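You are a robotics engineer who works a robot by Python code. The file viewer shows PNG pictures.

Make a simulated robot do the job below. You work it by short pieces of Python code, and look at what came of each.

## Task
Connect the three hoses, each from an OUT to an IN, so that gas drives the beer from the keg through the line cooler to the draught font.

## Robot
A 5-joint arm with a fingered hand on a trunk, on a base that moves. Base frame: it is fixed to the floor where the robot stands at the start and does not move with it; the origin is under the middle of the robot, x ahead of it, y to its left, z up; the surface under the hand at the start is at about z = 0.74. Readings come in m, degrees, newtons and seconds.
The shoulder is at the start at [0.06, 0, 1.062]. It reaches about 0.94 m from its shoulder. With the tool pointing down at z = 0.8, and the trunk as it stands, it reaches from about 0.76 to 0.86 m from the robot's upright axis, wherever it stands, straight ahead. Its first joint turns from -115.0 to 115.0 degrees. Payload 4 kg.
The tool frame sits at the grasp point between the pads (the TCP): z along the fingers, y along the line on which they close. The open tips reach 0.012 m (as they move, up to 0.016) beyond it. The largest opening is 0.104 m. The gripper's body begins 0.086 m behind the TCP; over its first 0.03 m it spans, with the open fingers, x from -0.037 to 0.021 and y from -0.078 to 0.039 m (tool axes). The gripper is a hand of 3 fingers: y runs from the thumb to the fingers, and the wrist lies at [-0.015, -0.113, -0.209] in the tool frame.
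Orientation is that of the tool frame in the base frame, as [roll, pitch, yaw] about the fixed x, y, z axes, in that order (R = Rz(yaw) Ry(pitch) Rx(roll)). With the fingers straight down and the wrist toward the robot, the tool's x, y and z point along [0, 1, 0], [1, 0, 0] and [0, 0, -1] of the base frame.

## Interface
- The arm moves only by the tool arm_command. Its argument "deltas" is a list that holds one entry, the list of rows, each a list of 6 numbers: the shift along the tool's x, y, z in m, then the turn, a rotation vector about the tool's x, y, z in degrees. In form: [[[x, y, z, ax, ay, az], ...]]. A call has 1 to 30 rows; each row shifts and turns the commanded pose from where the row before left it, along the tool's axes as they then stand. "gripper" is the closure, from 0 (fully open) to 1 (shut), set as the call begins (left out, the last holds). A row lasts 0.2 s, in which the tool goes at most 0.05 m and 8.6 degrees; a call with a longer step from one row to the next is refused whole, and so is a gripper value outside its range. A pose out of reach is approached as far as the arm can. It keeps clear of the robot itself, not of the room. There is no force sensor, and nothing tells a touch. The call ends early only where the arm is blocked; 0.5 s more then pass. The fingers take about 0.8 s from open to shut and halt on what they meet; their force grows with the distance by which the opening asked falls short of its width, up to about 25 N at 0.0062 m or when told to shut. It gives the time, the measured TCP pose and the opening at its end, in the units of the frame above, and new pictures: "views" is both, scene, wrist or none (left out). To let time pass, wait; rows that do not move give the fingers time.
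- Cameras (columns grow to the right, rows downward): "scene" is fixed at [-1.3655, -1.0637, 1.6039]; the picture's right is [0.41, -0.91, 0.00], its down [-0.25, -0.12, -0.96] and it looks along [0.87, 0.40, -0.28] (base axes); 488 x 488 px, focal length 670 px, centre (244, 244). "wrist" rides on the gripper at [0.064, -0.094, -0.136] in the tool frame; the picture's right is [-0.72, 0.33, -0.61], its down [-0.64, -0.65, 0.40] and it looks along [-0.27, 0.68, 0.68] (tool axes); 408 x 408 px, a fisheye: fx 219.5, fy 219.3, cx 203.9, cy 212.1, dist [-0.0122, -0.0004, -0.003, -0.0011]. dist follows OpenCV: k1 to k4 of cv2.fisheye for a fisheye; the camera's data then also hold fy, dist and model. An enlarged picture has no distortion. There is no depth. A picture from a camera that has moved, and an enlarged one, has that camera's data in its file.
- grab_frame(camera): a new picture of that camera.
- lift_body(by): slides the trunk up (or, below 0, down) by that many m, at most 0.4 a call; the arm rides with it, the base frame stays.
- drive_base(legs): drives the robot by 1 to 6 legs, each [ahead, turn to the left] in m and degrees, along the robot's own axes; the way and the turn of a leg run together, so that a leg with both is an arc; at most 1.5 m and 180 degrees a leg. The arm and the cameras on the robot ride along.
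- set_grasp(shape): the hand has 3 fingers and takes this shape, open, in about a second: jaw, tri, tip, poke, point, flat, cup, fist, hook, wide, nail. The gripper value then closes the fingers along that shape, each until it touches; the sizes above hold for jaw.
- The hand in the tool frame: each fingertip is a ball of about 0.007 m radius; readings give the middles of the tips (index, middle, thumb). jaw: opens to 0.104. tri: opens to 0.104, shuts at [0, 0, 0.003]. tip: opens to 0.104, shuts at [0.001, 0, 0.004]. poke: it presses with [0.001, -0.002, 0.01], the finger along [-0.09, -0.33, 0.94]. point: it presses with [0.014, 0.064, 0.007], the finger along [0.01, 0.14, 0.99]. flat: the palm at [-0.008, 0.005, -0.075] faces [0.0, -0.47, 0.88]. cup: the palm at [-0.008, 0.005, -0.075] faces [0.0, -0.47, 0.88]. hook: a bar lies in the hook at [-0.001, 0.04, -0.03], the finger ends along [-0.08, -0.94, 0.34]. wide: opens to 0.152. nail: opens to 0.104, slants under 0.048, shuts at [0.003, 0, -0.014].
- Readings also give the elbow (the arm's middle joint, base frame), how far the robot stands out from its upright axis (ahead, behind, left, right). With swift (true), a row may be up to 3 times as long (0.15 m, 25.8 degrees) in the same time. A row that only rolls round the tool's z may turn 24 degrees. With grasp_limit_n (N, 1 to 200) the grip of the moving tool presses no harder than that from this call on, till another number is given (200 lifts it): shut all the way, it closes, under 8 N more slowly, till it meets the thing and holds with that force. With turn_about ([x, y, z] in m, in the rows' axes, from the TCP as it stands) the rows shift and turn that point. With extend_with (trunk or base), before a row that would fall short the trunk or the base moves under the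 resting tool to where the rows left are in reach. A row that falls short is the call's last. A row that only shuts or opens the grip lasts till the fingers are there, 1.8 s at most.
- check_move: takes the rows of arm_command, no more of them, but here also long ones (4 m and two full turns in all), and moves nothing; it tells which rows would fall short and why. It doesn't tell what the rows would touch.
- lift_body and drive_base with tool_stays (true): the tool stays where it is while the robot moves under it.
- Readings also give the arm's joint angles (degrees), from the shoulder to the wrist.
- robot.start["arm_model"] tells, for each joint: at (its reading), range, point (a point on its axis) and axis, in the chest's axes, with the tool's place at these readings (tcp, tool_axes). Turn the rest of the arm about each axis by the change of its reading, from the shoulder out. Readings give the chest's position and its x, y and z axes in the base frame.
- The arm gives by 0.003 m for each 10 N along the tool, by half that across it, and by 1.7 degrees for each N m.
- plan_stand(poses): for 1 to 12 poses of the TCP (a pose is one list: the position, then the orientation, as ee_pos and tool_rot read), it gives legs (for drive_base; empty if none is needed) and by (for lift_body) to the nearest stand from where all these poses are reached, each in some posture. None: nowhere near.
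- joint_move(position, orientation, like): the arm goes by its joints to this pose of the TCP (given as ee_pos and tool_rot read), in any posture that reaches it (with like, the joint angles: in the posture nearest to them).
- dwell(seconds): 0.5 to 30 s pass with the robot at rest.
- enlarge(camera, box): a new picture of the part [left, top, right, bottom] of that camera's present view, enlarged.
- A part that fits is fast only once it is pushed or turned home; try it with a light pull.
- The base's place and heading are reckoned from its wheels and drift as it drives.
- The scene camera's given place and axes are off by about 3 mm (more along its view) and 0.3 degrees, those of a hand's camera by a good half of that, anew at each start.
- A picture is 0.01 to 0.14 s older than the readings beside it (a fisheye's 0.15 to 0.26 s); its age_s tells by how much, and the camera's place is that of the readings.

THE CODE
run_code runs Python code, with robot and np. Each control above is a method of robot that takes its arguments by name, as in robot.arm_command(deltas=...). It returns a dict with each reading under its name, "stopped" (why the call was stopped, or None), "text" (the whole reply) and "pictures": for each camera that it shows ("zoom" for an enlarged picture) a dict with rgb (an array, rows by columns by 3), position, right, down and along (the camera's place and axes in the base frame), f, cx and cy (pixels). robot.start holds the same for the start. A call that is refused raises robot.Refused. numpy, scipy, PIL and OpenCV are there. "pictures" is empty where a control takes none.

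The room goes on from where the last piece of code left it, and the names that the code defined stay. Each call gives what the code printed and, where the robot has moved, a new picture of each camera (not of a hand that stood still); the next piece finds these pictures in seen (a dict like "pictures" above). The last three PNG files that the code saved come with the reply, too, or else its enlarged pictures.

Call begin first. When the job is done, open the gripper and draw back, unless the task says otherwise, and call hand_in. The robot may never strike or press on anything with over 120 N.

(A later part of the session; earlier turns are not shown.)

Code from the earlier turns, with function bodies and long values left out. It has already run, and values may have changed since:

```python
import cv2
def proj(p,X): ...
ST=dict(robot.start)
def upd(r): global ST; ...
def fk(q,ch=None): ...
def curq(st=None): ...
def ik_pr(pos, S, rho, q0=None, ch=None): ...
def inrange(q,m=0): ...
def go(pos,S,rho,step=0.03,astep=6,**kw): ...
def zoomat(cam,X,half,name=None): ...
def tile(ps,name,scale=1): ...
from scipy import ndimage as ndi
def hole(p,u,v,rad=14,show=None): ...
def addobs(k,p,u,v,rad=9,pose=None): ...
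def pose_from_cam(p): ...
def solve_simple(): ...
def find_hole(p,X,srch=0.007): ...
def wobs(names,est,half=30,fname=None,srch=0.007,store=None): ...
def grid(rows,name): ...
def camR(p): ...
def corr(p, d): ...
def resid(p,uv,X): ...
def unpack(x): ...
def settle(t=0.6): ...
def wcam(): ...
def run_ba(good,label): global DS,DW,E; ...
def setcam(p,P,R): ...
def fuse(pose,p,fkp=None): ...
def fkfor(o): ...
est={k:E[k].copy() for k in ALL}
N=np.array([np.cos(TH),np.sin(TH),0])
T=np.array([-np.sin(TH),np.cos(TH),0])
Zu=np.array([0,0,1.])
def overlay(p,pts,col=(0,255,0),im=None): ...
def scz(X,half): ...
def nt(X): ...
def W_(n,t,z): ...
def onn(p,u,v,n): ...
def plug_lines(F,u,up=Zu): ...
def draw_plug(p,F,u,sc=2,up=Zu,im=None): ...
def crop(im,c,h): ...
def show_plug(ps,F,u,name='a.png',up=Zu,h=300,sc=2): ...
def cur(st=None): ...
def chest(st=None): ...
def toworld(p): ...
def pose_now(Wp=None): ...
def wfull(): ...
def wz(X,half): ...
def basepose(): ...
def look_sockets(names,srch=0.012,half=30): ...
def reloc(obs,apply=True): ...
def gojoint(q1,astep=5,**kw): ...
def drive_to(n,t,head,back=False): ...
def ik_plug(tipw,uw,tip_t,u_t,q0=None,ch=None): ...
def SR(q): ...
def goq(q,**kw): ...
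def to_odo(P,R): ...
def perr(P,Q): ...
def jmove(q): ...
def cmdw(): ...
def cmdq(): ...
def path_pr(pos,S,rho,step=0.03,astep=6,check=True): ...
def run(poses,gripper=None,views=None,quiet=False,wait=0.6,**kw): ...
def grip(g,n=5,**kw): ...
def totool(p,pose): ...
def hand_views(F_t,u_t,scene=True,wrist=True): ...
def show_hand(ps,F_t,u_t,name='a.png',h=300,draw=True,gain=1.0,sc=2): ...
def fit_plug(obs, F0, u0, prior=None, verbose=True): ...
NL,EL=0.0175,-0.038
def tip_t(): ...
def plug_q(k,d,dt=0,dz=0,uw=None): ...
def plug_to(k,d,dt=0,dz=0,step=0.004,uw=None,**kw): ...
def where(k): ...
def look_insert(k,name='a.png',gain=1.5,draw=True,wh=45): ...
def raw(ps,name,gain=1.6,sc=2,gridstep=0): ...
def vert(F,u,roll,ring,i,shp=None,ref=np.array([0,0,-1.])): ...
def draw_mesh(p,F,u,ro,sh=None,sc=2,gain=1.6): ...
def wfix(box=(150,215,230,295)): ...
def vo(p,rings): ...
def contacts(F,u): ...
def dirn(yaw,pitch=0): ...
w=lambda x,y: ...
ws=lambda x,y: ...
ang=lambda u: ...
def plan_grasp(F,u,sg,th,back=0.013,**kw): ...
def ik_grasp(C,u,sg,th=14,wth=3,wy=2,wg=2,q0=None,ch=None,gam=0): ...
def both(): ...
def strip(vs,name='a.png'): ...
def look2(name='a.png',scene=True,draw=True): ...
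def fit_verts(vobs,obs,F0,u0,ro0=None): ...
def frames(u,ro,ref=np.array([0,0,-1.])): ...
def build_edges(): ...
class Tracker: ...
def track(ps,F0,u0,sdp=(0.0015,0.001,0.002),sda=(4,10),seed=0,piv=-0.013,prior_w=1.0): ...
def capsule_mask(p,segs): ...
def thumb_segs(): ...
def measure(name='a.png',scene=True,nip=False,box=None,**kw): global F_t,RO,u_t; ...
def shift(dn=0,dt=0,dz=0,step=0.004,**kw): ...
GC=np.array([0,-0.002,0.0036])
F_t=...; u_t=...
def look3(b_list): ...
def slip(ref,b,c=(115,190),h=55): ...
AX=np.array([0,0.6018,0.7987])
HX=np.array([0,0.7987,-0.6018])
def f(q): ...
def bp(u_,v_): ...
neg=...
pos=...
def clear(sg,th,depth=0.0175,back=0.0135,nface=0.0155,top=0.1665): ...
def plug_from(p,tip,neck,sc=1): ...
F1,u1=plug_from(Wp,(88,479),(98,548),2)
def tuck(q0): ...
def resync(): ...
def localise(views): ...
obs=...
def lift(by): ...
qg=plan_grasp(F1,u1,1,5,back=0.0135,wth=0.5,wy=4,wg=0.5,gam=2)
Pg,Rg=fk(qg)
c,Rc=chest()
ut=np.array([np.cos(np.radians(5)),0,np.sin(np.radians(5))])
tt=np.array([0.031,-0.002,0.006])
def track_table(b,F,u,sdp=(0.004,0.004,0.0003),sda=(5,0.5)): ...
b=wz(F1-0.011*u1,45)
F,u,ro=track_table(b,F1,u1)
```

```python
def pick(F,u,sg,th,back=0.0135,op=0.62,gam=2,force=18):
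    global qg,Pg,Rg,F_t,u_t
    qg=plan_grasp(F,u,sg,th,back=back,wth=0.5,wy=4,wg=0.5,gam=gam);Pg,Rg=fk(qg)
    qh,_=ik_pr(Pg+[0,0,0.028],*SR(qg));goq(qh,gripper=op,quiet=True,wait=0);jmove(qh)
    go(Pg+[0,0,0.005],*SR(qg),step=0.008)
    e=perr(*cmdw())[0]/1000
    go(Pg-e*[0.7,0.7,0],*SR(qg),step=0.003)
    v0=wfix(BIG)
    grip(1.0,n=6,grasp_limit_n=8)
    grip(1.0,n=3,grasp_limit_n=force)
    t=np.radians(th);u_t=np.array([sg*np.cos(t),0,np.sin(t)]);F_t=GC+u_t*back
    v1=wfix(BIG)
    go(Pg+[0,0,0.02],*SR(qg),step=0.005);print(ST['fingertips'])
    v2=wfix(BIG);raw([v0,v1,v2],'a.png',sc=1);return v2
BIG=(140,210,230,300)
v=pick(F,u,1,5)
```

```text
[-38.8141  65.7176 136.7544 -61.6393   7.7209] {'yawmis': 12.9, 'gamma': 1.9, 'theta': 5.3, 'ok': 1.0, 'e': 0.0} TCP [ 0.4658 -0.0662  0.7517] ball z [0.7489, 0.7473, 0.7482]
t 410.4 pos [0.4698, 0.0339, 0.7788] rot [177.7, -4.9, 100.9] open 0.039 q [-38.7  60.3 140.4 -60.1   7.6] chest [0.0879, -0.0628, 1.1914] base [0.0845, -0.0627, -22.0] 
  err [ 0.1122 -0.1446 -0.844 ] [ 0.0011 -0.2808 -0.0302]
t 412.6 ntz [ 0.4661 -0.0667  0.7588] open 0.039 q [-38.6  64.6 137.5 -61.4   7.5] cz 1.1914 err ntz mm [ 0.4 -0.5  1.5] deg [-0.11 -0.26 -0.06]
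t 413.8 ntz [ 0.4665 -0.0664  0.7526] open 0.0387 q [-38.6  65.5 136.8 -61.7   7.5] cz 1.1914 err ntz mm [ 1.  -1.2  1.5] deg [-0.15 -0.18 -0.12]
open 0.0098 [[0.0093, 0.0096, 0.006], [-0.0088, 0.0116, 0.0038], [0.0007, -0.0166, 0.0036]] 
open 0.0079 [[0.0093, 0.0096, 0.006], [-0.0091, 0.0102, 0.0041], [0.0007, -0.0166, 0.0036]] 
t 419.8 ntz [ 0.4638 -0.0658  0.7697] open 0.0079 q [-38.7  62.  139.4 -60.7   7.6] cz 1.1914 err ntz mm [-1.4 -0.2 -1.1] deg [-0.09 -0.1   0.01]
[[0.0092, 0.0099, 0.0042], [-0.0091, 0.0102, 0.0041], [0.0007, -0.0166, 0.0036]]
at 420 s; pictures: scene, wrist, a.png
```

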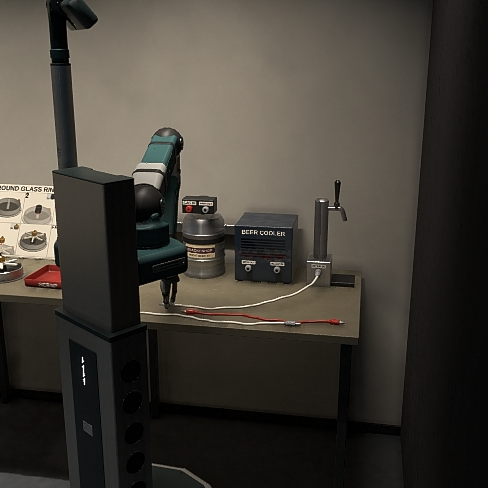

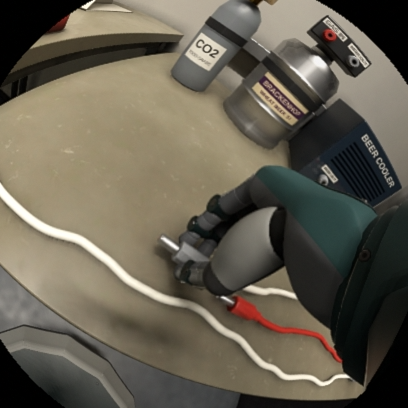

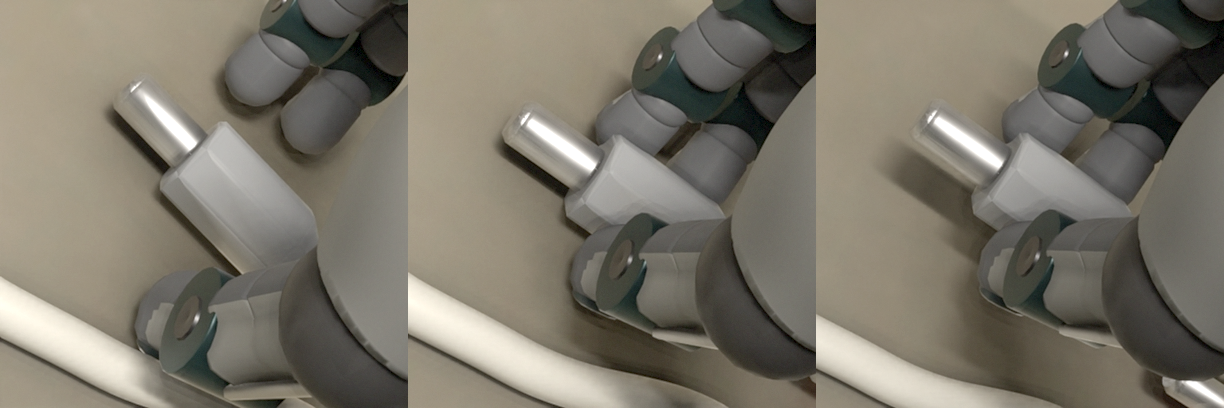

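```python
def carry(n,t,z,yaw,pitch=0,**kw):
    d=W_(n,t,z)-est['coolout'];kw.setdefault('step',0.02)
    P,R=cmdw();t0=P+R@tip_t();u0=R@u_t;t1=W_(n,t,z);u1=dirn(yaw,pitch)
    q1,e=ik_plug(t1,u1,tip_t(),u_t,ik_pr(t1-0.03*u1,178,curq()[4]*0.5+0.5*np.sign(u_t[0])*(90-abs(yaw)))[0]);assert e<0.05 and inrange(q1,0.5),(q1,e)
    return goq(q1,**kw)
F_t=np.array([0.0135,-0.003,0.004]);u_t=np.array([1,0.03,0.07]);u_t/=np.linalg.norm(u_t)
go(W_(0.50,-0.075,0.79),150,15,step=0.015,wait=0,quiet=True)
go(W_(0.60,-0.125,0.80),168,30,step=0.02,wait=0.5)
BOXP=(146,218,206,278)
a,b=measure(nip=True,box=BOXP,sda=(4,6));contacts(F_t,u_t);print('dir',ang(cur()[1]@u_t))
```

```text
t 423.4 ntz [ 0.6007 -0.1255  0.7994] open 0.0075 q [-29.   54.8 105.9   7.4  29.9] cz 1.1914 err ntz mm [ 0.1 -1.2 -0.7] deg [-0.07  0.03 -0.01]
track score 115.7 F [ 0.0133 -0.0035  0.0057] u [0.9949 0.0168 0.0997] roll 26.5 tip [ 0.0307 -0.0032  0.0074]
index s -4.0 radial 13.5 [-0.1 13.5 -1.1]
middle s -22.2 radial 14.1 [-0.3 14.1  0.6]
thumb s -12.5 radial 13.4 [  0.3 -13.4  -1.2]
dir 57.2
at 423 s; pictures: scene, wrist, a.png
```

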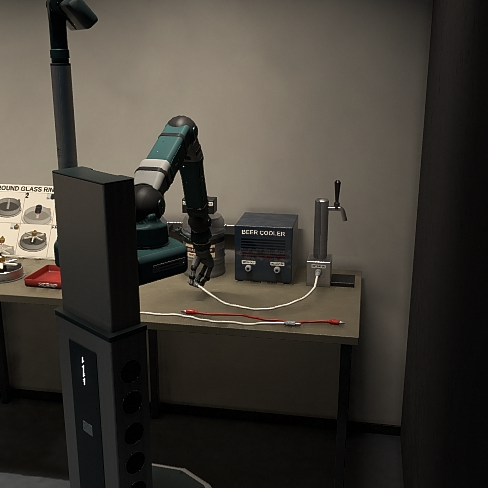

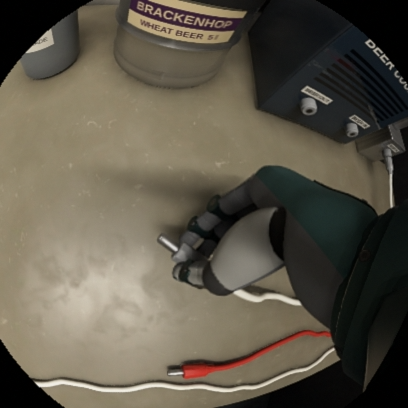

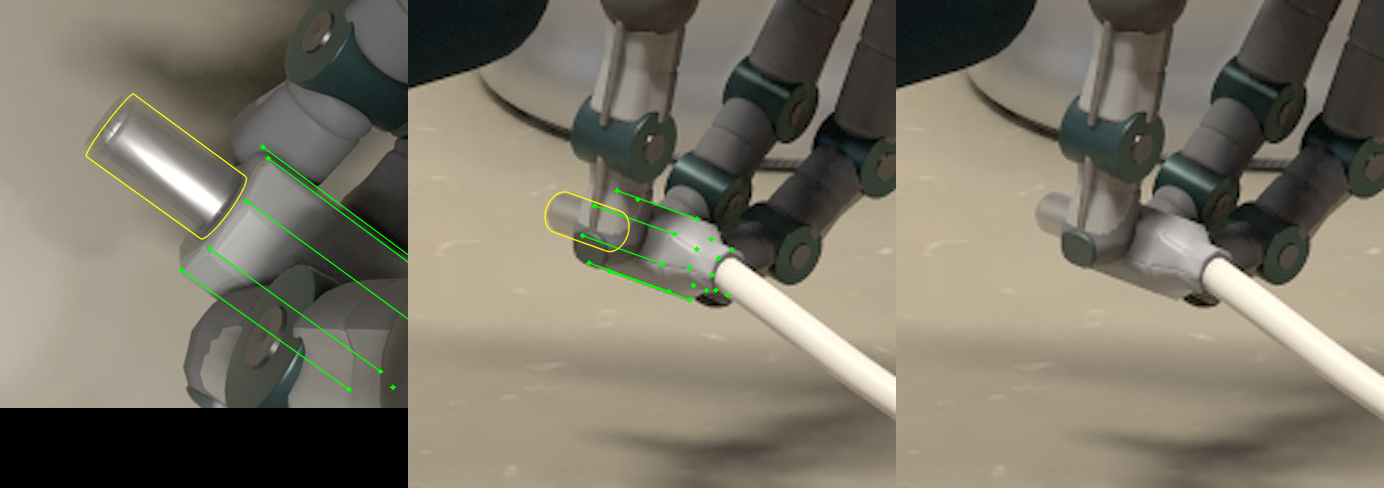

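```python
def cool_clear(P,R,sg):
    pts=pos if sg>0 else neg
    pts=np.vstack([np.linspace(pts[i],pts[i+1],10) for i in range(len(pts)-1 if sg<0 else 7)]);m=9
    for x,h in pts:
        for lat in ((-0.006,0.018) if (sg>0 and x>0.05) else (0.015,0.05)):
            X=nt(P+R@(np.array([x,0,0])-AX*h+HX*lat));n=X[0]-0.808;z=X[2]-0.964
            m=min(m,np.hypot(n,z) if (n<0 and z>0) else max(-n,z))
    return round(m*1000,1)
carry(0.70,-0.215,0.805,22,wait=0,quiet=True)
plug_to('coolout',-0.045,dz=0.0,uw=dirn(0,2),step=0.015,wait=0.5)
a,b=measure(nip=True,box=BOXP,sda=(3,5));where('coolout')
for pch in (0,2,4): print(pch,[cool_clear(*fk(plug_q('coolout',d,uw=dirn(0,pch))),1) for d in (-0.02,0,0.0175,0.024)])
o,ims=look_sockets(['coolout','coolin'],srch=0.005)
for x in o: print(x['k'],nt(resid(x['p'],x['uv'],est[x['k']]))*1000)
```

```text
t 428.0 ntz [ 0.7125 -0.2857  0.7984] open 0.0079 q [-14.4  67.8  73.3  31.1  72.8] cz 1.1914 err ntz mm [-1.5  0.5 -0.2] deg [-0.05 -0.16 -0.08]
  tip-socket ntz mm [-46.5   0.4  -0.1] dir yaw,pitch [-0.1  2.2]
track score 113.6 F [ 0.0124 -0.0022  0.0088] u [0.9874 0.0196 0.1573] roll 25.6 tip [ 0.0297 -0.0019  0.0115]
  tip-socket ntz mm [-46.9   1.7  -4.3] dir yaw,pitch [ 1.7 -0.7]
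0 [np.float64(23.3), np.float64(13.5), np.float64(13.1), np.float64(9.5)]
2 [np.float64(28.9), np.float64(15.0), np.float64(13.2), np.float64(9.1)]
4 [np.float64(34.6), np.float64(18.3), np.float64(13.6), np.float64(8.7)]
at 428 s; pictures: scene, wrist, a.png
```

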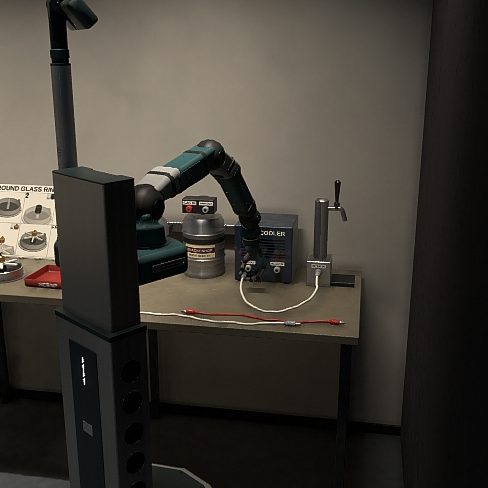

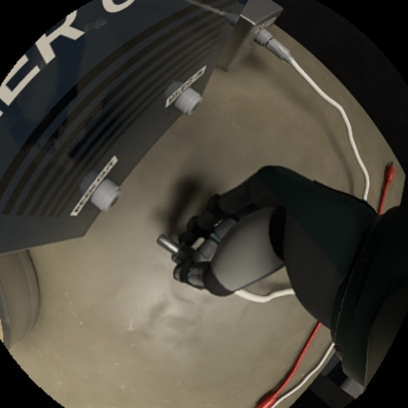

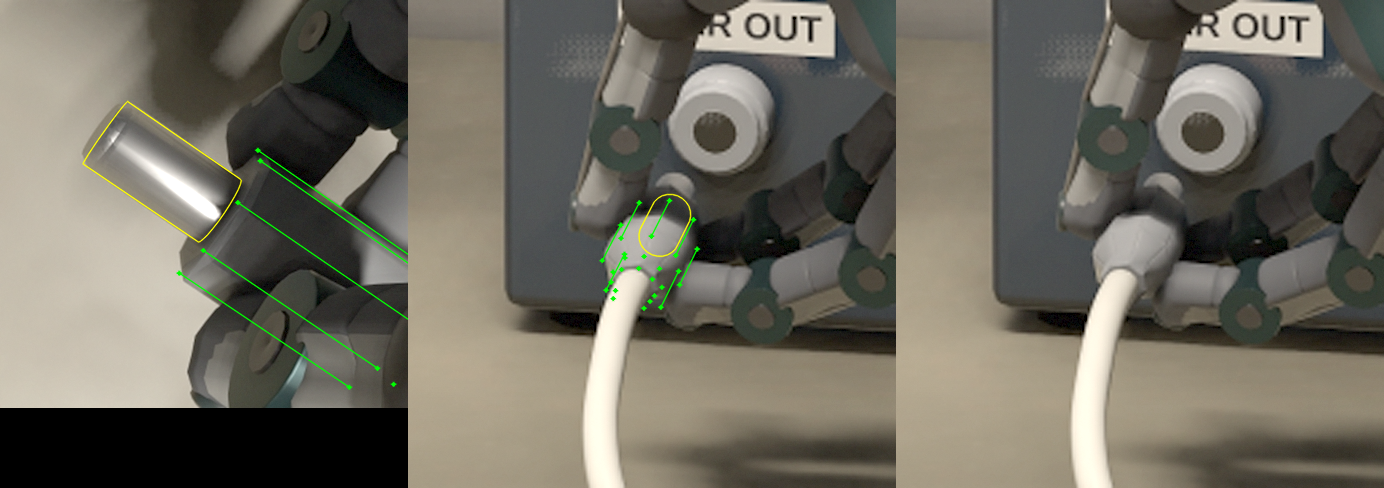

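```python
F_t,u_t=fit_plug([(a,(267,194),NL,.0004),(a,(224,288),EL,.0005),(b,(104,131),NL,.0003),(b,(218,211),0,.0003)],F_t,u_t);where('coolout')
for pch in (0,2,4): print(pch,[cool_clear(*fk(plug_q('coolout',d,uw=dirn(0,pch))),1) for d in (-0.02,0,0.0175,0.024)])
plug_to('coolout',-0.008,uw=dirn(0,2),step=0.008,wait=0.5)
def look4(k,name='a.png',box=(130,205,210,285),scene=True):
    PO=pose_now();P,R=PO;b=wfix(box);ps=[b]
    if scene: ps.append(totool(scz(P+R@F_t,8),PO))
    ims=[]
    for p in ps:
        x=p['rgb'].astype(float);im=cv2.resize(np.clip(255*np.clip(x/np.percentile(x,99.5),0,1)**(1/1.6),0,255).astype(np.uint8),None,fx=2,fy=2,interpolation=cv2.INTER_CUBIC)
        for s_,col in ((NL,(255,255,0)),(0,(0,255,0)),(EL,(0,255,0))): cv2.drawMarker(im,tuple(int(v) for v in proj(p,F_t+s_*u_t)*2),col,cv2.MARKER_CROSS,10,1)
        for rr in (0.0048,):
            ring=np.array([(proj(p,R.T@(est[k]+rr*(np.cos(t)*T+np.sin(t)*Zu)-P))*2-0.5)*8 for t in np.linspace(0,2*np.pi,30)]).astype(np.int32)
            cv2.polylines(im,[ring],True,(255,0,255),1,cv2.LINE_AA,3)
        ims.append(im if p is b else im[80:-80,230:-230])
    tile(ims,name);return (ps[1] if scene else None),b
a,b=look4('coolout')
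```

```text
F [ 0.0134 -0.0039  0.0063] u [ 0.9968 -0.0142  0.0782] res mm [0.3 0.1 0.1 0.1] sd [0.2 0.2 0.3 0.6 0.7]
  tip-socket ntz mm [-46.3   1.3   0.2] dir yaw,pitch [0.7 4.2]
0 [np.float64(8.5), np.float64(6.9), np.float64(3.6), np.float64(1.1)]
2 [np.float64(13.5), np.float64(7.9), np.float64(6.3), np.float64(3.2)]
4 [np.float64(19.1), np.float64(8.7), np.float64(8.5), np.float64(5.9)]
t 429.8 ntz [ 0.7504 -0.2858  0.8004] open 0.008 q [-15.5  74.6  58.   41.7  74.4] cz 1.1914 err ntz mm [-0.6  0.5 -0.9] deg [-0.14 -0.32  0.2 ]
  tip-socket ntz mm [-8.6  0.6 -0.7] dir yaw,pitch [0.2 2.3]
at 430 s; pictures: scene, wrist, a.png
```

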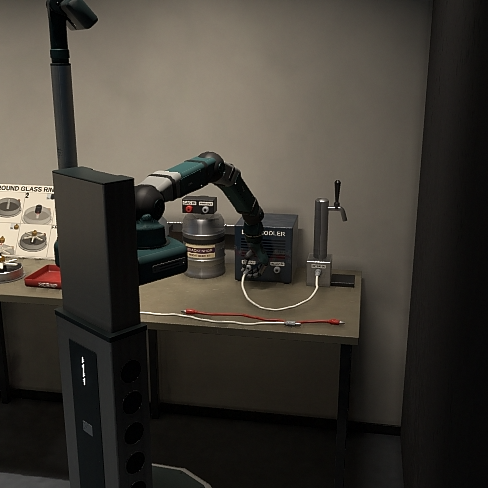

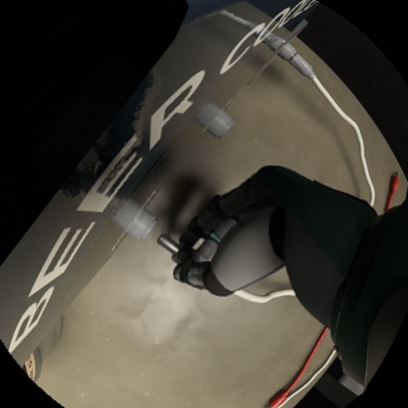

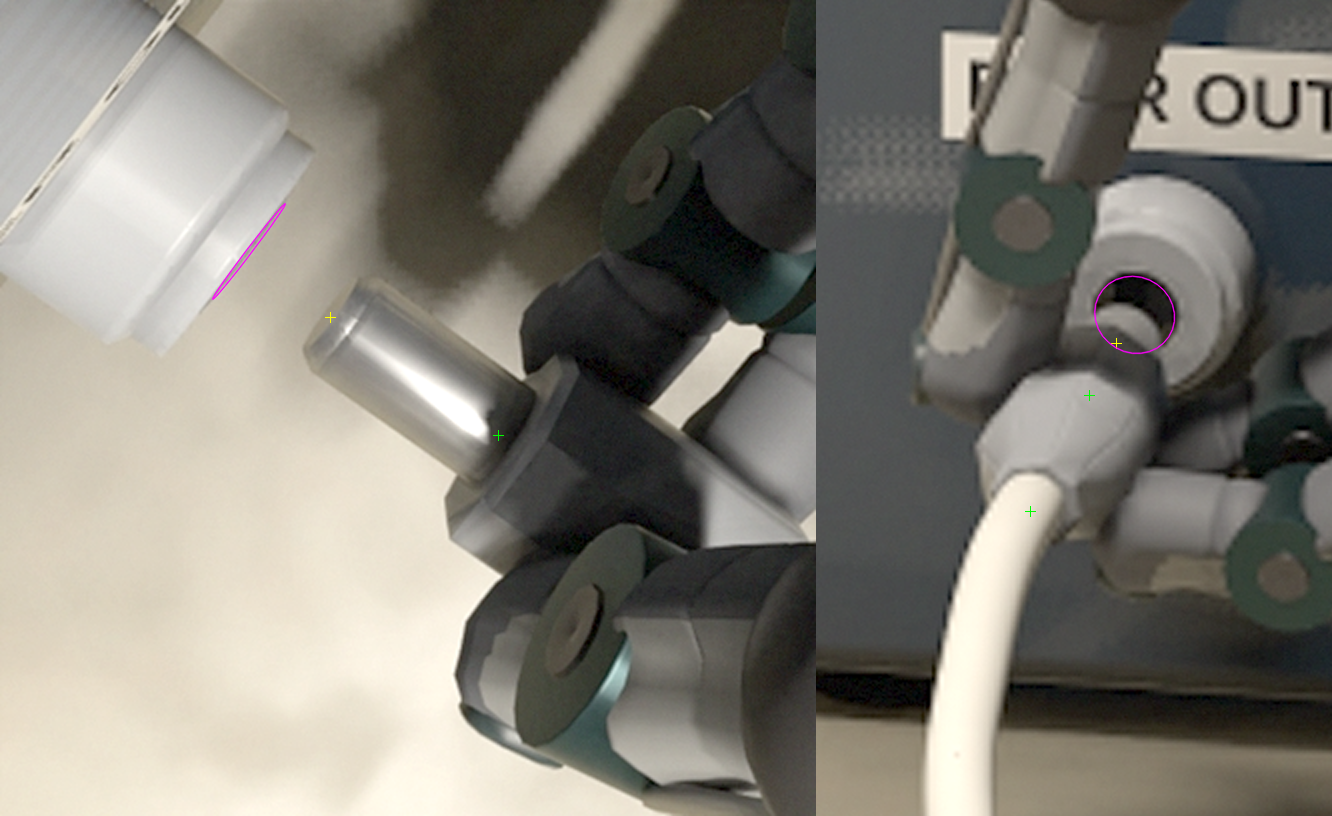

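```python
def slip(ref,b,s0=0.008,h=60):
    c=proj(ref,F_t+s0*u_t).astype(int)
    g=lambda p:cv2.cvtColor(p['rgb'],cv2.COLOR_RGB2GRAY).astype(np.float32)
    e=lambda x:np.hypot(ndi.gaussian_filter(x,1.5,order=(0,1)),ndi.gaussian_filter(x,1.5,order=(1,0)))
    A,B=e(g(ref)),e(g(b));t=A[c[1]-h:c[1]+h,c[0]-h:c[0]+h]
    m=cv2.matchTemplate(np.pad(B,80),t,cv2.TM_CCOEFF_NORMED);y,x=np.unravel_index(np.argmax(m),m.shape)
    d=np.array([x-80-(c[0]-h),y-80-(c[1]-h)],float);X=F_t+s0*u_t;j=(proj(ref,X+0.001*u_t)-proj(ref,X))
    return round(float(d@j/(j@j)),1),round(float(m.max()),2)
bs=[]
for d in (0.002,0.008,0.014):
    plug_to('coolout',d,dt=0.0,dz=0.0005,uw=dirn(0,3),step=0.002,wait=0.5);bs.append(wfix(BOXP))
    print(cool_clear(*pose_now(),1),ST['fingertips'])
look3(bs)
```

```text
t 431.8 ntz [ 0.7611 -0.287   0.8006] open 0.008 q [-15.7  76.   54.8  43.   75.1] cz 1.1914 err ntz mm [-0.3 -0.1  0.1] deg [ 0.14  0.2  -0.24]
  tip-socket ntz mm [ 1.7 -0.3  0.5] dir yaw,pitch [-0.2  2.8]
8.8 [[0.0087, 0.0087, 0.0037], [-0.0091, 0.0102, 0.0041], [0.0001, -0.0173, 0.0029]]
t 433.2 ntz [ 0.7668 -0.2866  0.8005] open 0.008 q [-15.9  77.4  51.9  44.6  75.2] cz 1.1914 err ntz mm [-0.5  0.1 -0.6] deg [ 0.15  0.33 -0.22]
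  tip-socket ntz mm [ 7.6 -0.  -0.2] dir yaw,pitch [-0.2  2.7]
8.0 [[0.0087, 0.0087, 0.0037], [-0.0091, 0.0102, 0.0041], [0.0001, -0.0173, 0.0029]]
t 434.6 ntz [ 0.7717 -0.2875  0.8002] open 0.0081 q [-16.1  78.6  49.3  46.1  75.5] cz 1.1914 err ntz mm [-0.9 -0.3 -0.4] deg [ 0.17  0.4  -0.3 ]
  tip-socket ntz mm [13.1 -0.4 -0.1] dir yaw,pitch [-0.3  2.6]
8.1 [[0.0087, 0.0087, 0.0037], [-0.0091, 0.0102, 0.0041], [-0.0008, -0.0179, 0.003]]
at 435 s; pictures: scene, wrist, a.png
```

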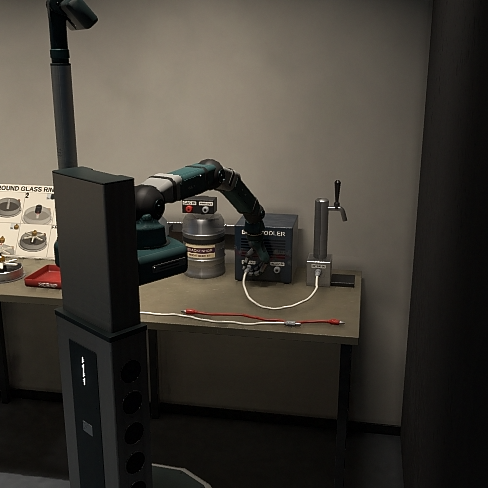

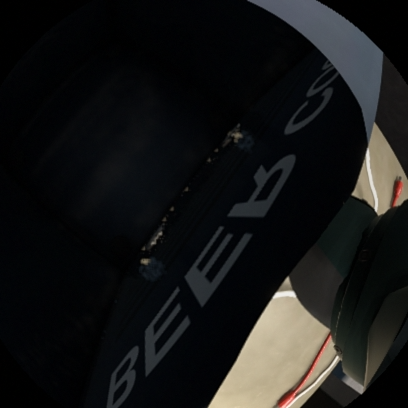

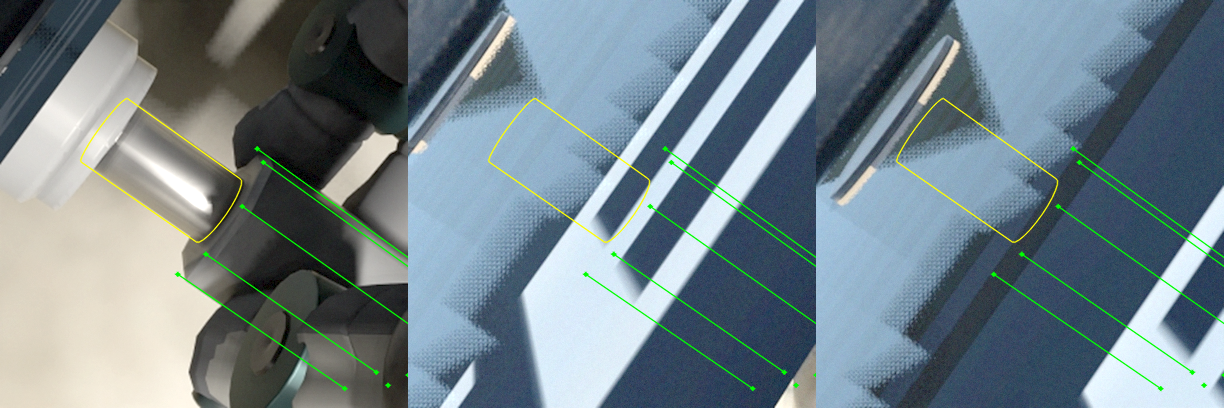

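```python
def sfix(k): return scz(est[k]-N*0.02,8)
def sdepth(ref,p,k,s0=-0.03):
    c=proj(ref,est[k]+N*s0).astype(int);h=50
    g=lambda p:cv2.cvtColor(p['rgb'],cv2.COLOR_RGB2GRAY).astype(np.float32)
    A,B=g(ref),g(p);t=A[c[1]-h:c[1]+h,c[0]-h:c[0]+h]
    m=cv2.matchTemplate(B,t,cv2.TM_CCOEFF_NORMED);y,x=np.unravel_index(np.argmax(m),m.shape)
    d=np.array([x-(c[0]-h),y-(c[1]-h)],float);j=proj(ref,est[k]+N*(s0+0.001))-proj(ref,est[k]+N*s0)
    return round(float(d@j/(j@j)),1),d,round(float(m.max()),2)
ss=[sfix('coolout')]
for d in (0.019,0.023,0.027):
    plug_to('coolout',d,dt=0.0,dz=0.0008,uw=dirn(0,4),step=0.002,wait=0.5);ss.append(sfix('coolout'))
    print('clear',cool_clear(*pose_now(),1),'moved',sdepth(ss[0],ss[-1],'coolout',-0.04),ST['fingertips'])
def show_home(ss,k,name='a.png'):
    ims=[]
    for p in ss:
        im=np.clip(255*np.clip(p['rgb']/np.percentile(p['rgb'],99.5),0,1)**(1/1.6),0,255).astype(np.uint8)
        for s_,rr in ((EL,0.0052),(-0.0263,0.0093)):
            ring=np.array([(proj(p,est[k]+N*s_+rr*(np.cos(t)*T+np.sin(t)*Zu))-0.5)*8 for t in np.linspace(0,2*np.pi,30)]).astype(np.int32)
            cv2.polylines(im,[ring],True,(0,255,0),1,cv2.LINE_AA,3)
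        ims.append(im[100:400,110:390])
    tile(ims,name,1.3)
show_home(ss,'coolout')
```

```text
t 436.1 ntz [ 0.774  -0.2884  0.7986] open 0.0083 q [-16.1  78.5  49.6  44.9  74.9] cz 1.1926 err ntz mm [-4.1 -0.9 -0.3] deg [0.08 0.49 0.4 ]
  tip-socket ntz mm [14.9 -0.7  0.2] dir yaw,pitch [0.4 3.5]
clear 8.6 moved (3.2, array([ 3., -4.]), 1.0) [[0.007, 0.0096, 0.0045], [-0.0091, 0.0102, 0.0041], [-0.0008, -0.0179, 0.003]]
t 437.2 ntz [ 0.7767 -0.2877  0.7987] open 0.0087 q [-16.1  79.6  47.6  46.1  74.9] cz 1.1916 err ntz mm [-6.3 -0.6 -0.9] deg [0.16 0.63 0.32]
  tip-socket ntz mm [16.7 -0.4 -0.4] dir yaw,pitch [0.3 3.4]
clear 8.0 moved (2.4, array([ 4., -2.]), 0.99) [[0.0069, 0.0087, 0.004], [-0.0091, 0.0091, 0.0034], [-0.0031, -0.018, 0.0023]]
t 438.5 ntz [ 0.7799 -0.2867  0.801 ] open 0.0071 q [-16.2  80.4  45.8  47.1  75.2] cz 1.1916 err ntz mm [-6.3 -0.4  0.1] deg [0.16 0.7  0.17]
  tip-socket ntz mm [20.7 -0.3  0.6] dir yaw,pitch [0.2 3.3]
clear 7.1 moved (3.5, array([ 4., -4.]), 0.99) [[0.0077, 0.0041, 0.0038], [-0.0083, 0.0088, 0.0031], [-0.0067, -0.0179, 0.0031]]
at 438 s; pictures: scene, wrist, a.png
```

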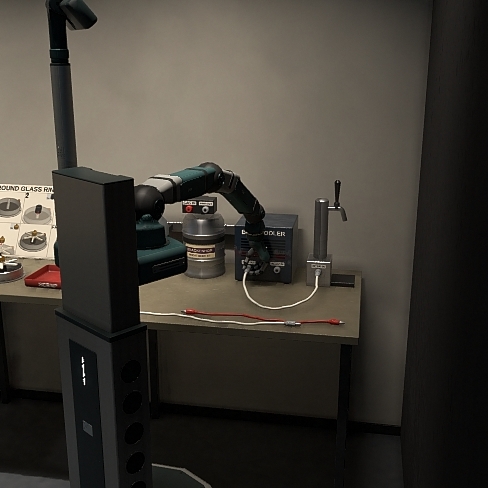

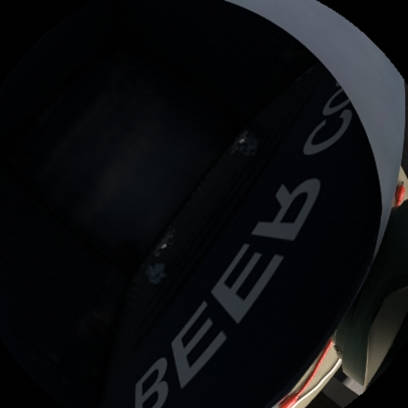

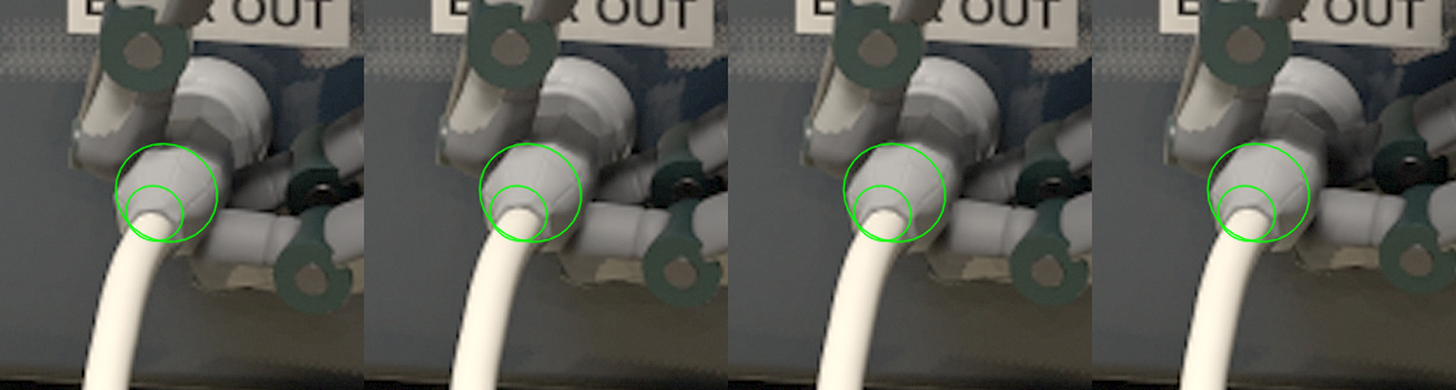

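```python
def release(k,sg,d=0.019,pitch=2,up=0.025):
    plug_to(k,d,dz=0.0005,uw=dirn(0,pitch),step=0.003,wait=0,quiet=True)
    grip(0.68,n=4)
    P,R=cmdw();q=cmdq()
    go(P-R[:,2]*up-N*0.008,*SR(q),step=0.006,wait=0,quiet=True)
    P,R=cmdw();go(P-N*0.055+Zu*0.02,*SR(q),step=0.012)
def inspect(k,name='a.png'):
    b=wz(est[k]-N*0.01,28);a=sfix(k);ims=[]
    for p in (b,a):
        im=cv2.resize(np.clip(255*np.clip(p['rgb']/np.percentile(p['rgb'],99.5),0,1)**(1/1.6),0,255).astype(np.uint8),None,fx=1.5,fy=1.5,interpolation=cv2.INTER_CUBIC)
        for s_,rr in ((EL,0.0052),(-0.0263,0.0093)):
            ring=np.array([(proj(p,est[k]+N*s_+rr*(np.cos(t)*T+np.sin(t)*Zu))*1.5-0.5)*8 for t in np.linspace(0,2*np.pi,30)]).astype(np.int32)
            cv2.polylines(im,[ring],True,(0,255,0),1,cv2.LINE_AA,3)
        ims.append(im if p is b else im[60:-60,150:-150])
    tile(ims,name);return a,b
release('coolout',1,pitch=3)
a,b=inspect('coolout')
```

```text
tip-socket ntz mm [19.8  0.3  1.3] dir yaw,pitch [0.3 3.3]
open 0.0337 [[0.0086, 0.0236, 0.0038], [-0.009, 0.024, 0.0034], [0.0003, -0.0252, 0.0029]] 
t 445.1 ntz [ 0.7123 -0.3009  0.8412] open 0.0337 q [-13.1  63.2  74.5  35.8  75.2] cz 1.1919 err ntz mm [-0.5  1.   0.4] deg [-0.07 -0.1   0.14]
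at 445 s; pictures: scene, wrist, a.png
```

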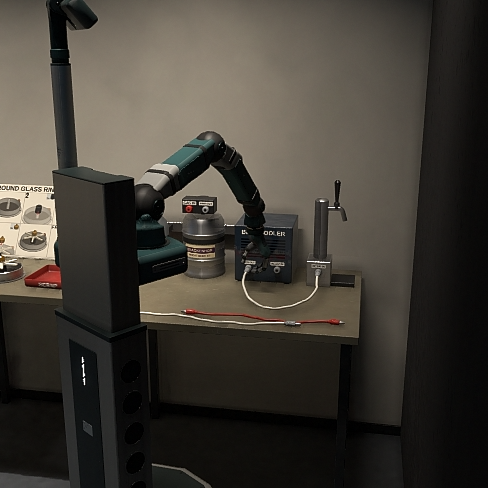

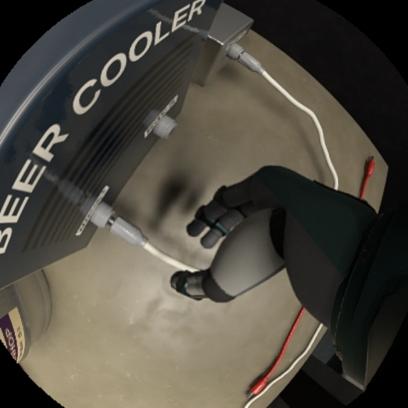

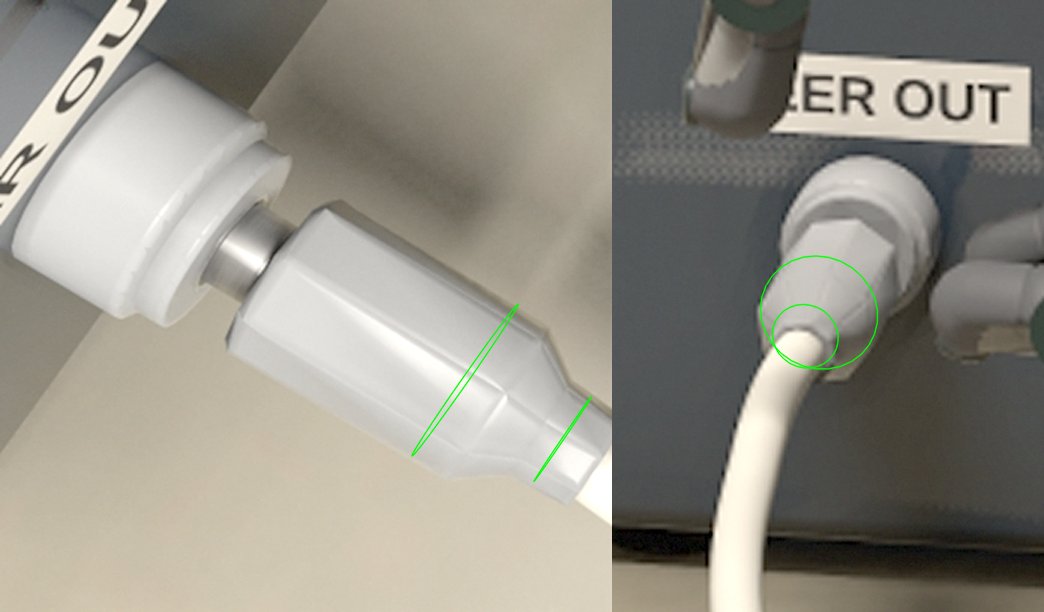

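```python
upd(robot.set_grasp(shape='tip'));grip(0.68,n=4)
def neck_setup(sg,th,back=0.0335):
    global F_t,u_t
    t=np.radians(th);u_t=np.array([sg*np.cos(t),0,np.sin(t)]);F_t=np.array([0.0004,-0.0005,0.0025])+u_t*back
def neck_approach(k,d,up=0.03):
    q=plug_q(k,d);P,R=fk(q);print(q)
    qh,_=ik_pr(P-R[:,2]*up,*SR(q));goq(qh,quiet=True,wait=0);jmove(qh)
    go(P,*SR(q),step=0.005);where(k)
neck_setup(1,28)
print(cool_clear(*fk(plug_q('coolout',0.03)),1))
neck_approach('coolout',0.0125)
a,b=look4('coolout',box=(120,200,220,300))
```

```text
open 0.0329 [[-0.0003, 0.0226, 0.004], [-0.0093, -0.0041, -0.0468], [-0.0004, -0.0246, 0.0028]] 
25.2
[-15.9624  66.5069  81.6346   8.5968  87.9607]
t 451.3 pos [0.7836, -0.1337, 0.823] rot [-143.8, -23.0, -5.3] open 0.0329 q [-14.4  62.4  85.7   8.9  88. ] chest [0.0879, -0.062, 1.1919] base [0.0845, -0.0627, -22.0] 
  err [ 0.5816 -0.1623  0.1981] [0.0334 0.2657 0.0544]
t 454.4 ntz [ 0.7504 -0.2829  0.8019] open 0.0329 q [-16.1  66.5  81.6   8.6  88.2] cz 1.1919 err ntz mm [0.2 0.4 0.5] deg [ 0.09 -0.08 -0.11]
  tip-socket ntz mm [12.7  0.3  0.6] dir yaw,pitch [-0.1  0.1]
at 454 s; pictures: scene, wrist, a.png
```

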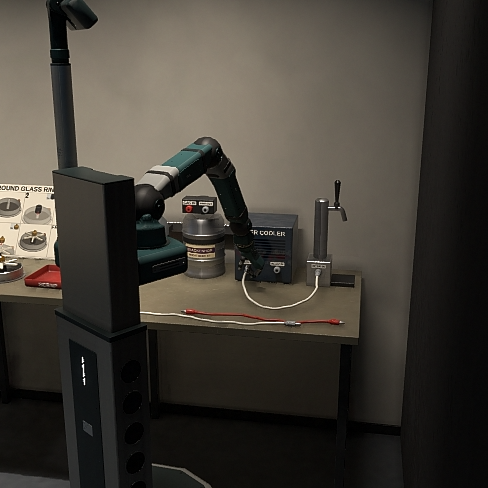

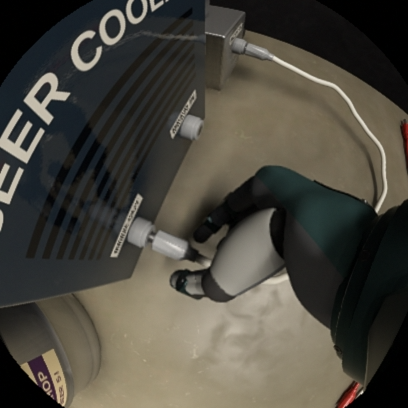

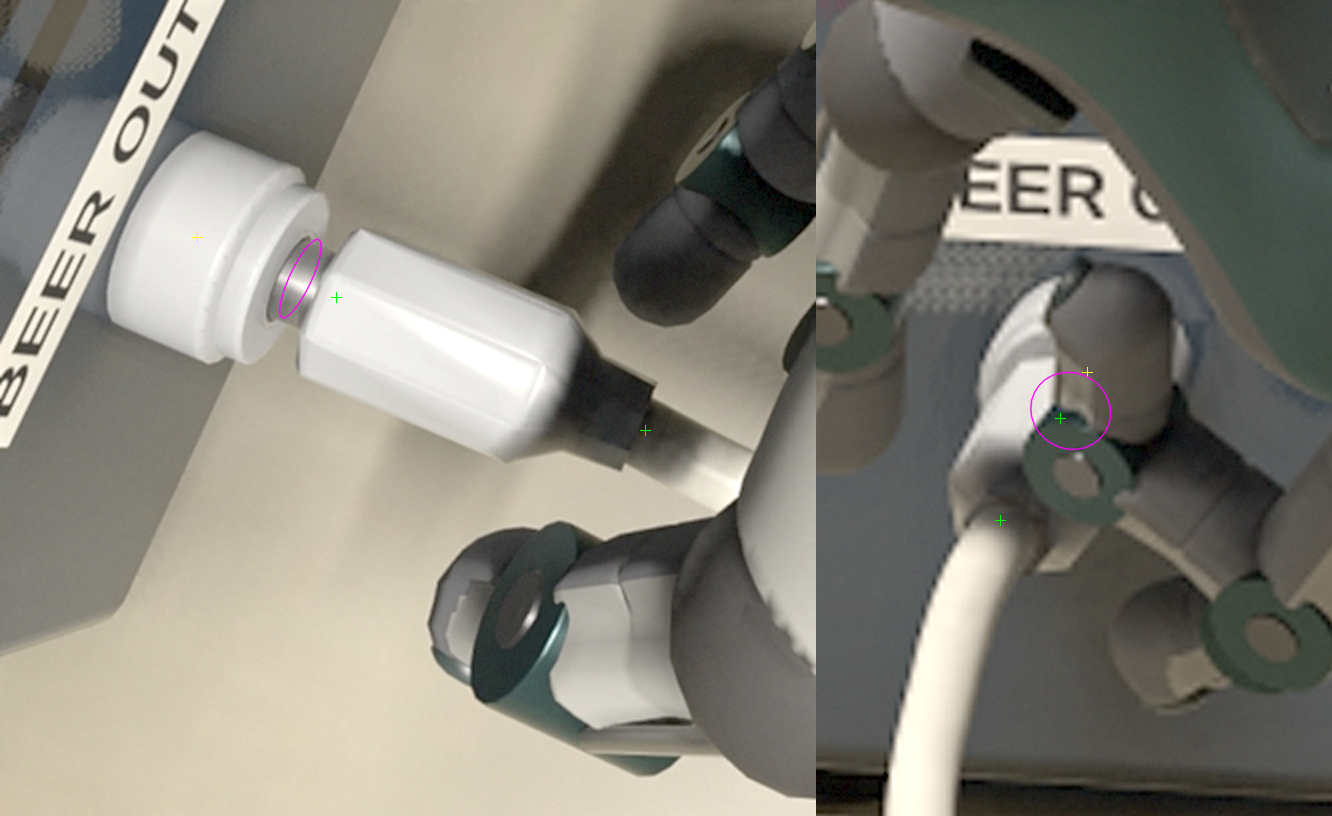

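```python
plug_to('coolout',0.0125,dz=-0.001,wait=0,quiet=True)
grip(1.0,n=5,grasp_limit_n=20)
PB=(120,205,210,295)
bs=[wfix(PB)]
for d in (0.018,0.023,0.027):
    plug_to('coolout',d,dz=-0.0003,step=0.002,wait=0.5);bs.append(wfix(PB));print(ST['fingertips'])
raw(bs,'a.png',sc=1)
```

```text
tip-socket ntz mm [12.3  0.6 -0.7] dir yaw,pitch [-0.1  0.1]
open 0.0051 [[0.0014, 0.0103, 0.0037], [-0.0085, -0.0027, -0.0576], [-0.0004, -0.0102, 0.003]] 
t 459.3 ntz [ 0.7526 -0.2821  0.7996] open 0.0051 q [-16.1  66.8  80.8   9.4  88.2] cz 1.1912 err ntz mm [-3.9  0.9 -0.3] deg [ 0.14  0.23 -0.09]
  tip-socket ntz mm [14.1  0.8 -0.8] dir yaw,pitch [-0.1 -0.2]
[[0.0014, 0.0103, 0.0037], [-0.0085, -0.0027, -0.0576], [-0.0008, -0.0106, 0.0028]]
t 460.7 ntz [ 0.7536 -0.2827  0.7998] open 0.0051 q [-16.2  67.4  79.6  10.3  88.4] cz 1.1908 err ntz mm [-7.2  0.2 -0.8] deg [ 0.24  0.35 -0.19]
  tip-socket ntz mm [15.8  0.  -1.5] dir yaw,pitch [-0.2 -0.3]
[[0.0014, 0.0103, 0.0037], [-0.0085, -0.0027, -0.0576], [-0.0026, -0.0101, 0.0024]]
t 461.8 ntz [ 0.7564 -0.282   0.7998] open 0.0051 q [-16.2  67.7  78.8  11.2  88.5] cz 1.1908 err ntz mm [-9.7  0.1 -1. ] deg [ 0.22  0.68 -0.23]
  tip-socket ntz mm [17.3 -0.1 -1.9] dir yaw,pitch [-0.2 -0.7]
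[[0.0009, 0.0117, 0.0036], [-0.0085, -0.0027, -0.0576], [-0.0039, -0.0092, 0.0019]]
at 462 s; pictures: scene, wrist, a.png
```

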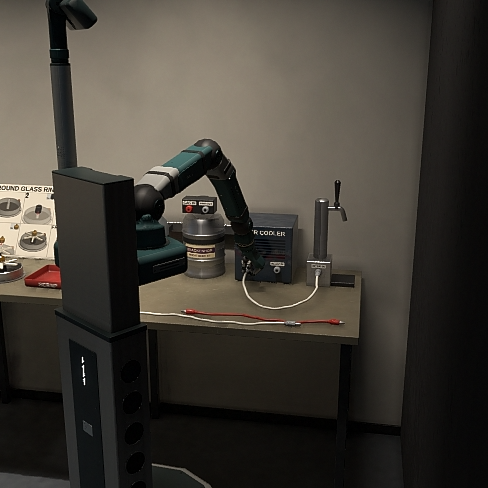

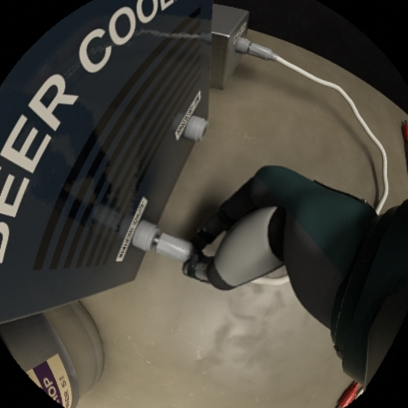

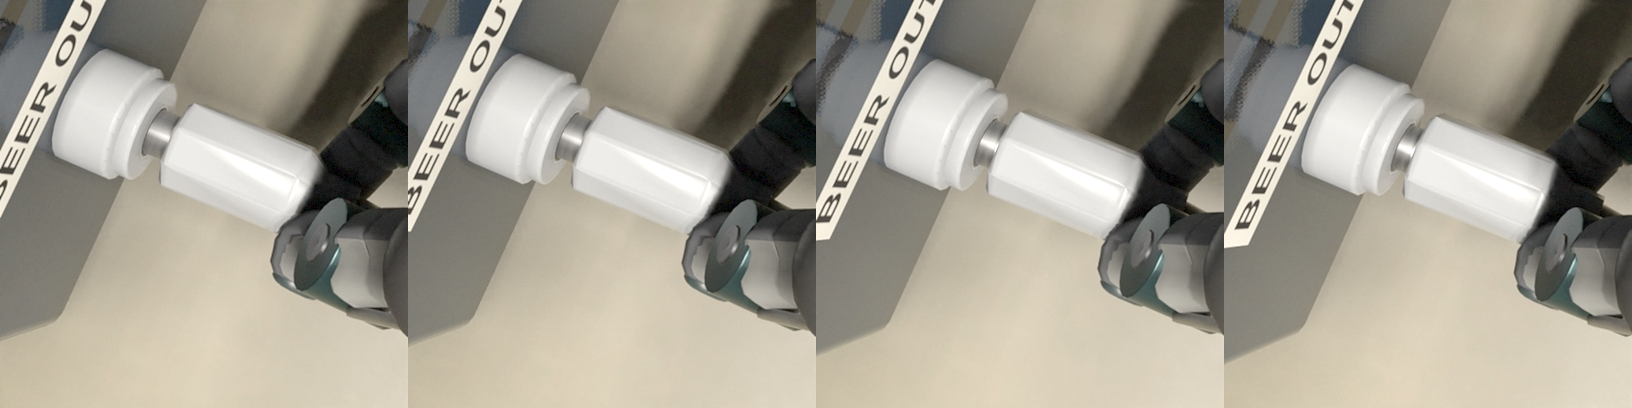

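```python
bs=[]
for dt_,dz_ in ((0,0.0015),(0.0015,0.0015),(-0.0015,0.0015),(0,0.003)):
    plug_to('coolout',0.027,dt=dt_,dz=dz_,step=0.002,wait=0.5);bs.append(wfix(PB));print(ST['fingertips'])
raw(bs,'a.png',sc=1)
```

```text
t 462.9 ntz [ 0.758  -0.2831  0.8029] open 0.0051 q [-16.3  67.6  78.6  11.3  88.5] cz 1.1915 err ntz mm [-6.6  0.1 -0.4] deg [ 0.16  0.58 -0.2 ]
  tip-socket ntz mm [20.4 -0.1  0.6] dir yaw,pitch [-0.2 -0.6]
[[0.0009, 0.0117, 0.0036], [-0.0085, -0.0027, -0.0576], [-0.0039, -0.0092, 0.0019]]
t 464.0 ntz [ 0.7581 -0.2826  0.8028] open 0.0051 q [-16.3  67.6  78.6  11.2  88.6] cz 1.1915 err ntz mm [-6.4 -1.2 -0.4] deg [ 0.16  0.53 -0.23]
  tip-socket ntz mm [20.6  0.1  0.6] dir yaw,pitch [-0.2 -0.5]
[[0.0009, 0.0117, 0.0036], [-0.0085, -0.0027, -0.0576], [-0.0039, -0.0092, 0.0019]]
t 465.0 ntz [ 0.7581 -0.2835  0.8028] open 0.005 q [-16.2  67.7  78.4  11.3  88.4] cz 1.1915 err ntz mm [-6.3  1.  -0.4] deg [ 0.17  0.55 -0.15]
  tip-socket ntz mm [20.7 -0.6  0.6] dir yaw,pitch [-0.1 -0.6]
[[0.0011, 0.0106, 0.0034], [-0.0085, -0.0027, -0.0576], [-0.0041, -0.0099, 0.0022]]
t 466.0 ntz [ 0.7582 -0.2833  0.8032] open 0.005 q [-16.3  67.6  78.5  11.4  88.5] cz 1.1915 err ntz mm [-6.4 -0.2 -1.6] deg [ 0.21  0.63 -0.18]
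  tip-socket ntz mm [20.6 -0.3  0.9] dir yaw,pitch [-0.2 -0.6]
[[0.001, 0.0115, 0.0032], [-0.0085, -0.0027, -0.0576], [-0.0039, -0.009, 0.0015]]
at 466 s; pictures: scene, wrist, a.png
```

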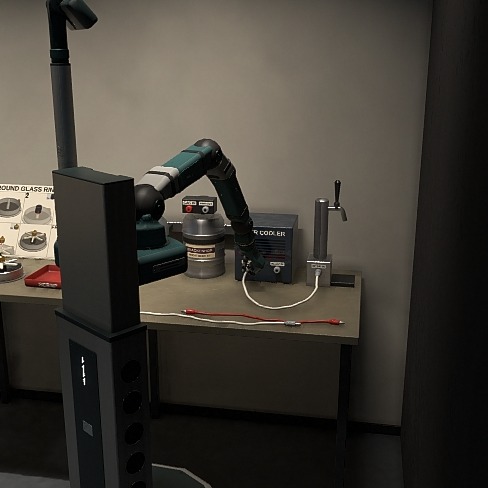

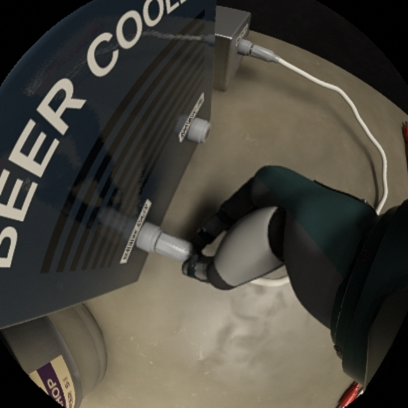

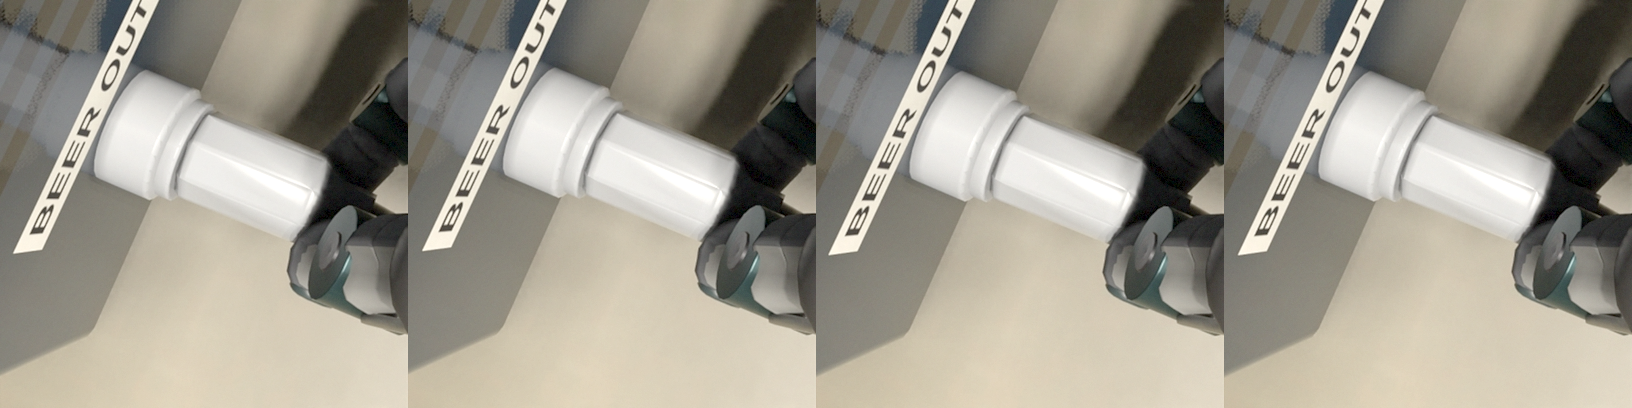

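```python
plug_to('coolout',0.018,dz=0.0005,step=0.003,wait=0,quiet=True)
plug_to('coolout',0.014,dz=0.0005,step=0.002,wait=0.5,gripper=1.0,grasp_limit_n=12);b1=wfix(PB)
release('coolout',1,d=0.0175,pitch=0)
b2=wz(est['coolout']-N*0.01,28);b3=wz(est['font']-N*0.01,22)
raw([b1,b2,b3],'a.png',sc=1)
```

```text
tip-socket ntz mm [19.3 -0.3  0.7] dir yaw,pitch [-0.2 -0. ]
t 468.4 ntz [ 0.756  -0.2825  0.8019] open 0.003 q [-16.1  66.8  80.7   9.   88.2] cz 1.1921 err ntz mm [ 3.4 -0.4  0.6] deg [-0.03 -0.24 -0.1 ]
  tip-socket ntz mm [17.4 -0.5  1.3] dir yaw,pitch [-0.1  0.2]
  tip-socket ntz mm [17.4 -0.9  0.7] dir yaw,pitch [-0.1 -0. ]
open 0.0339 [[-0.0003, 0.0237, 0.0043], [-0.0082, -0.0041, -0.0467], [0.0002, -0.0247, 0.0032]] 
t 474.7 ntz [ 0.6807 -0.2939  0.8394] open 0.0339 q [-12.9  54.7 100.7   1.3  88.4] cz 1.1921 err ntz mm [-0.6  1.2 -0. ] deg [ 0.09 -0.05 -0.05]
at 475 s; pictures: scene, wrist, a.png
```

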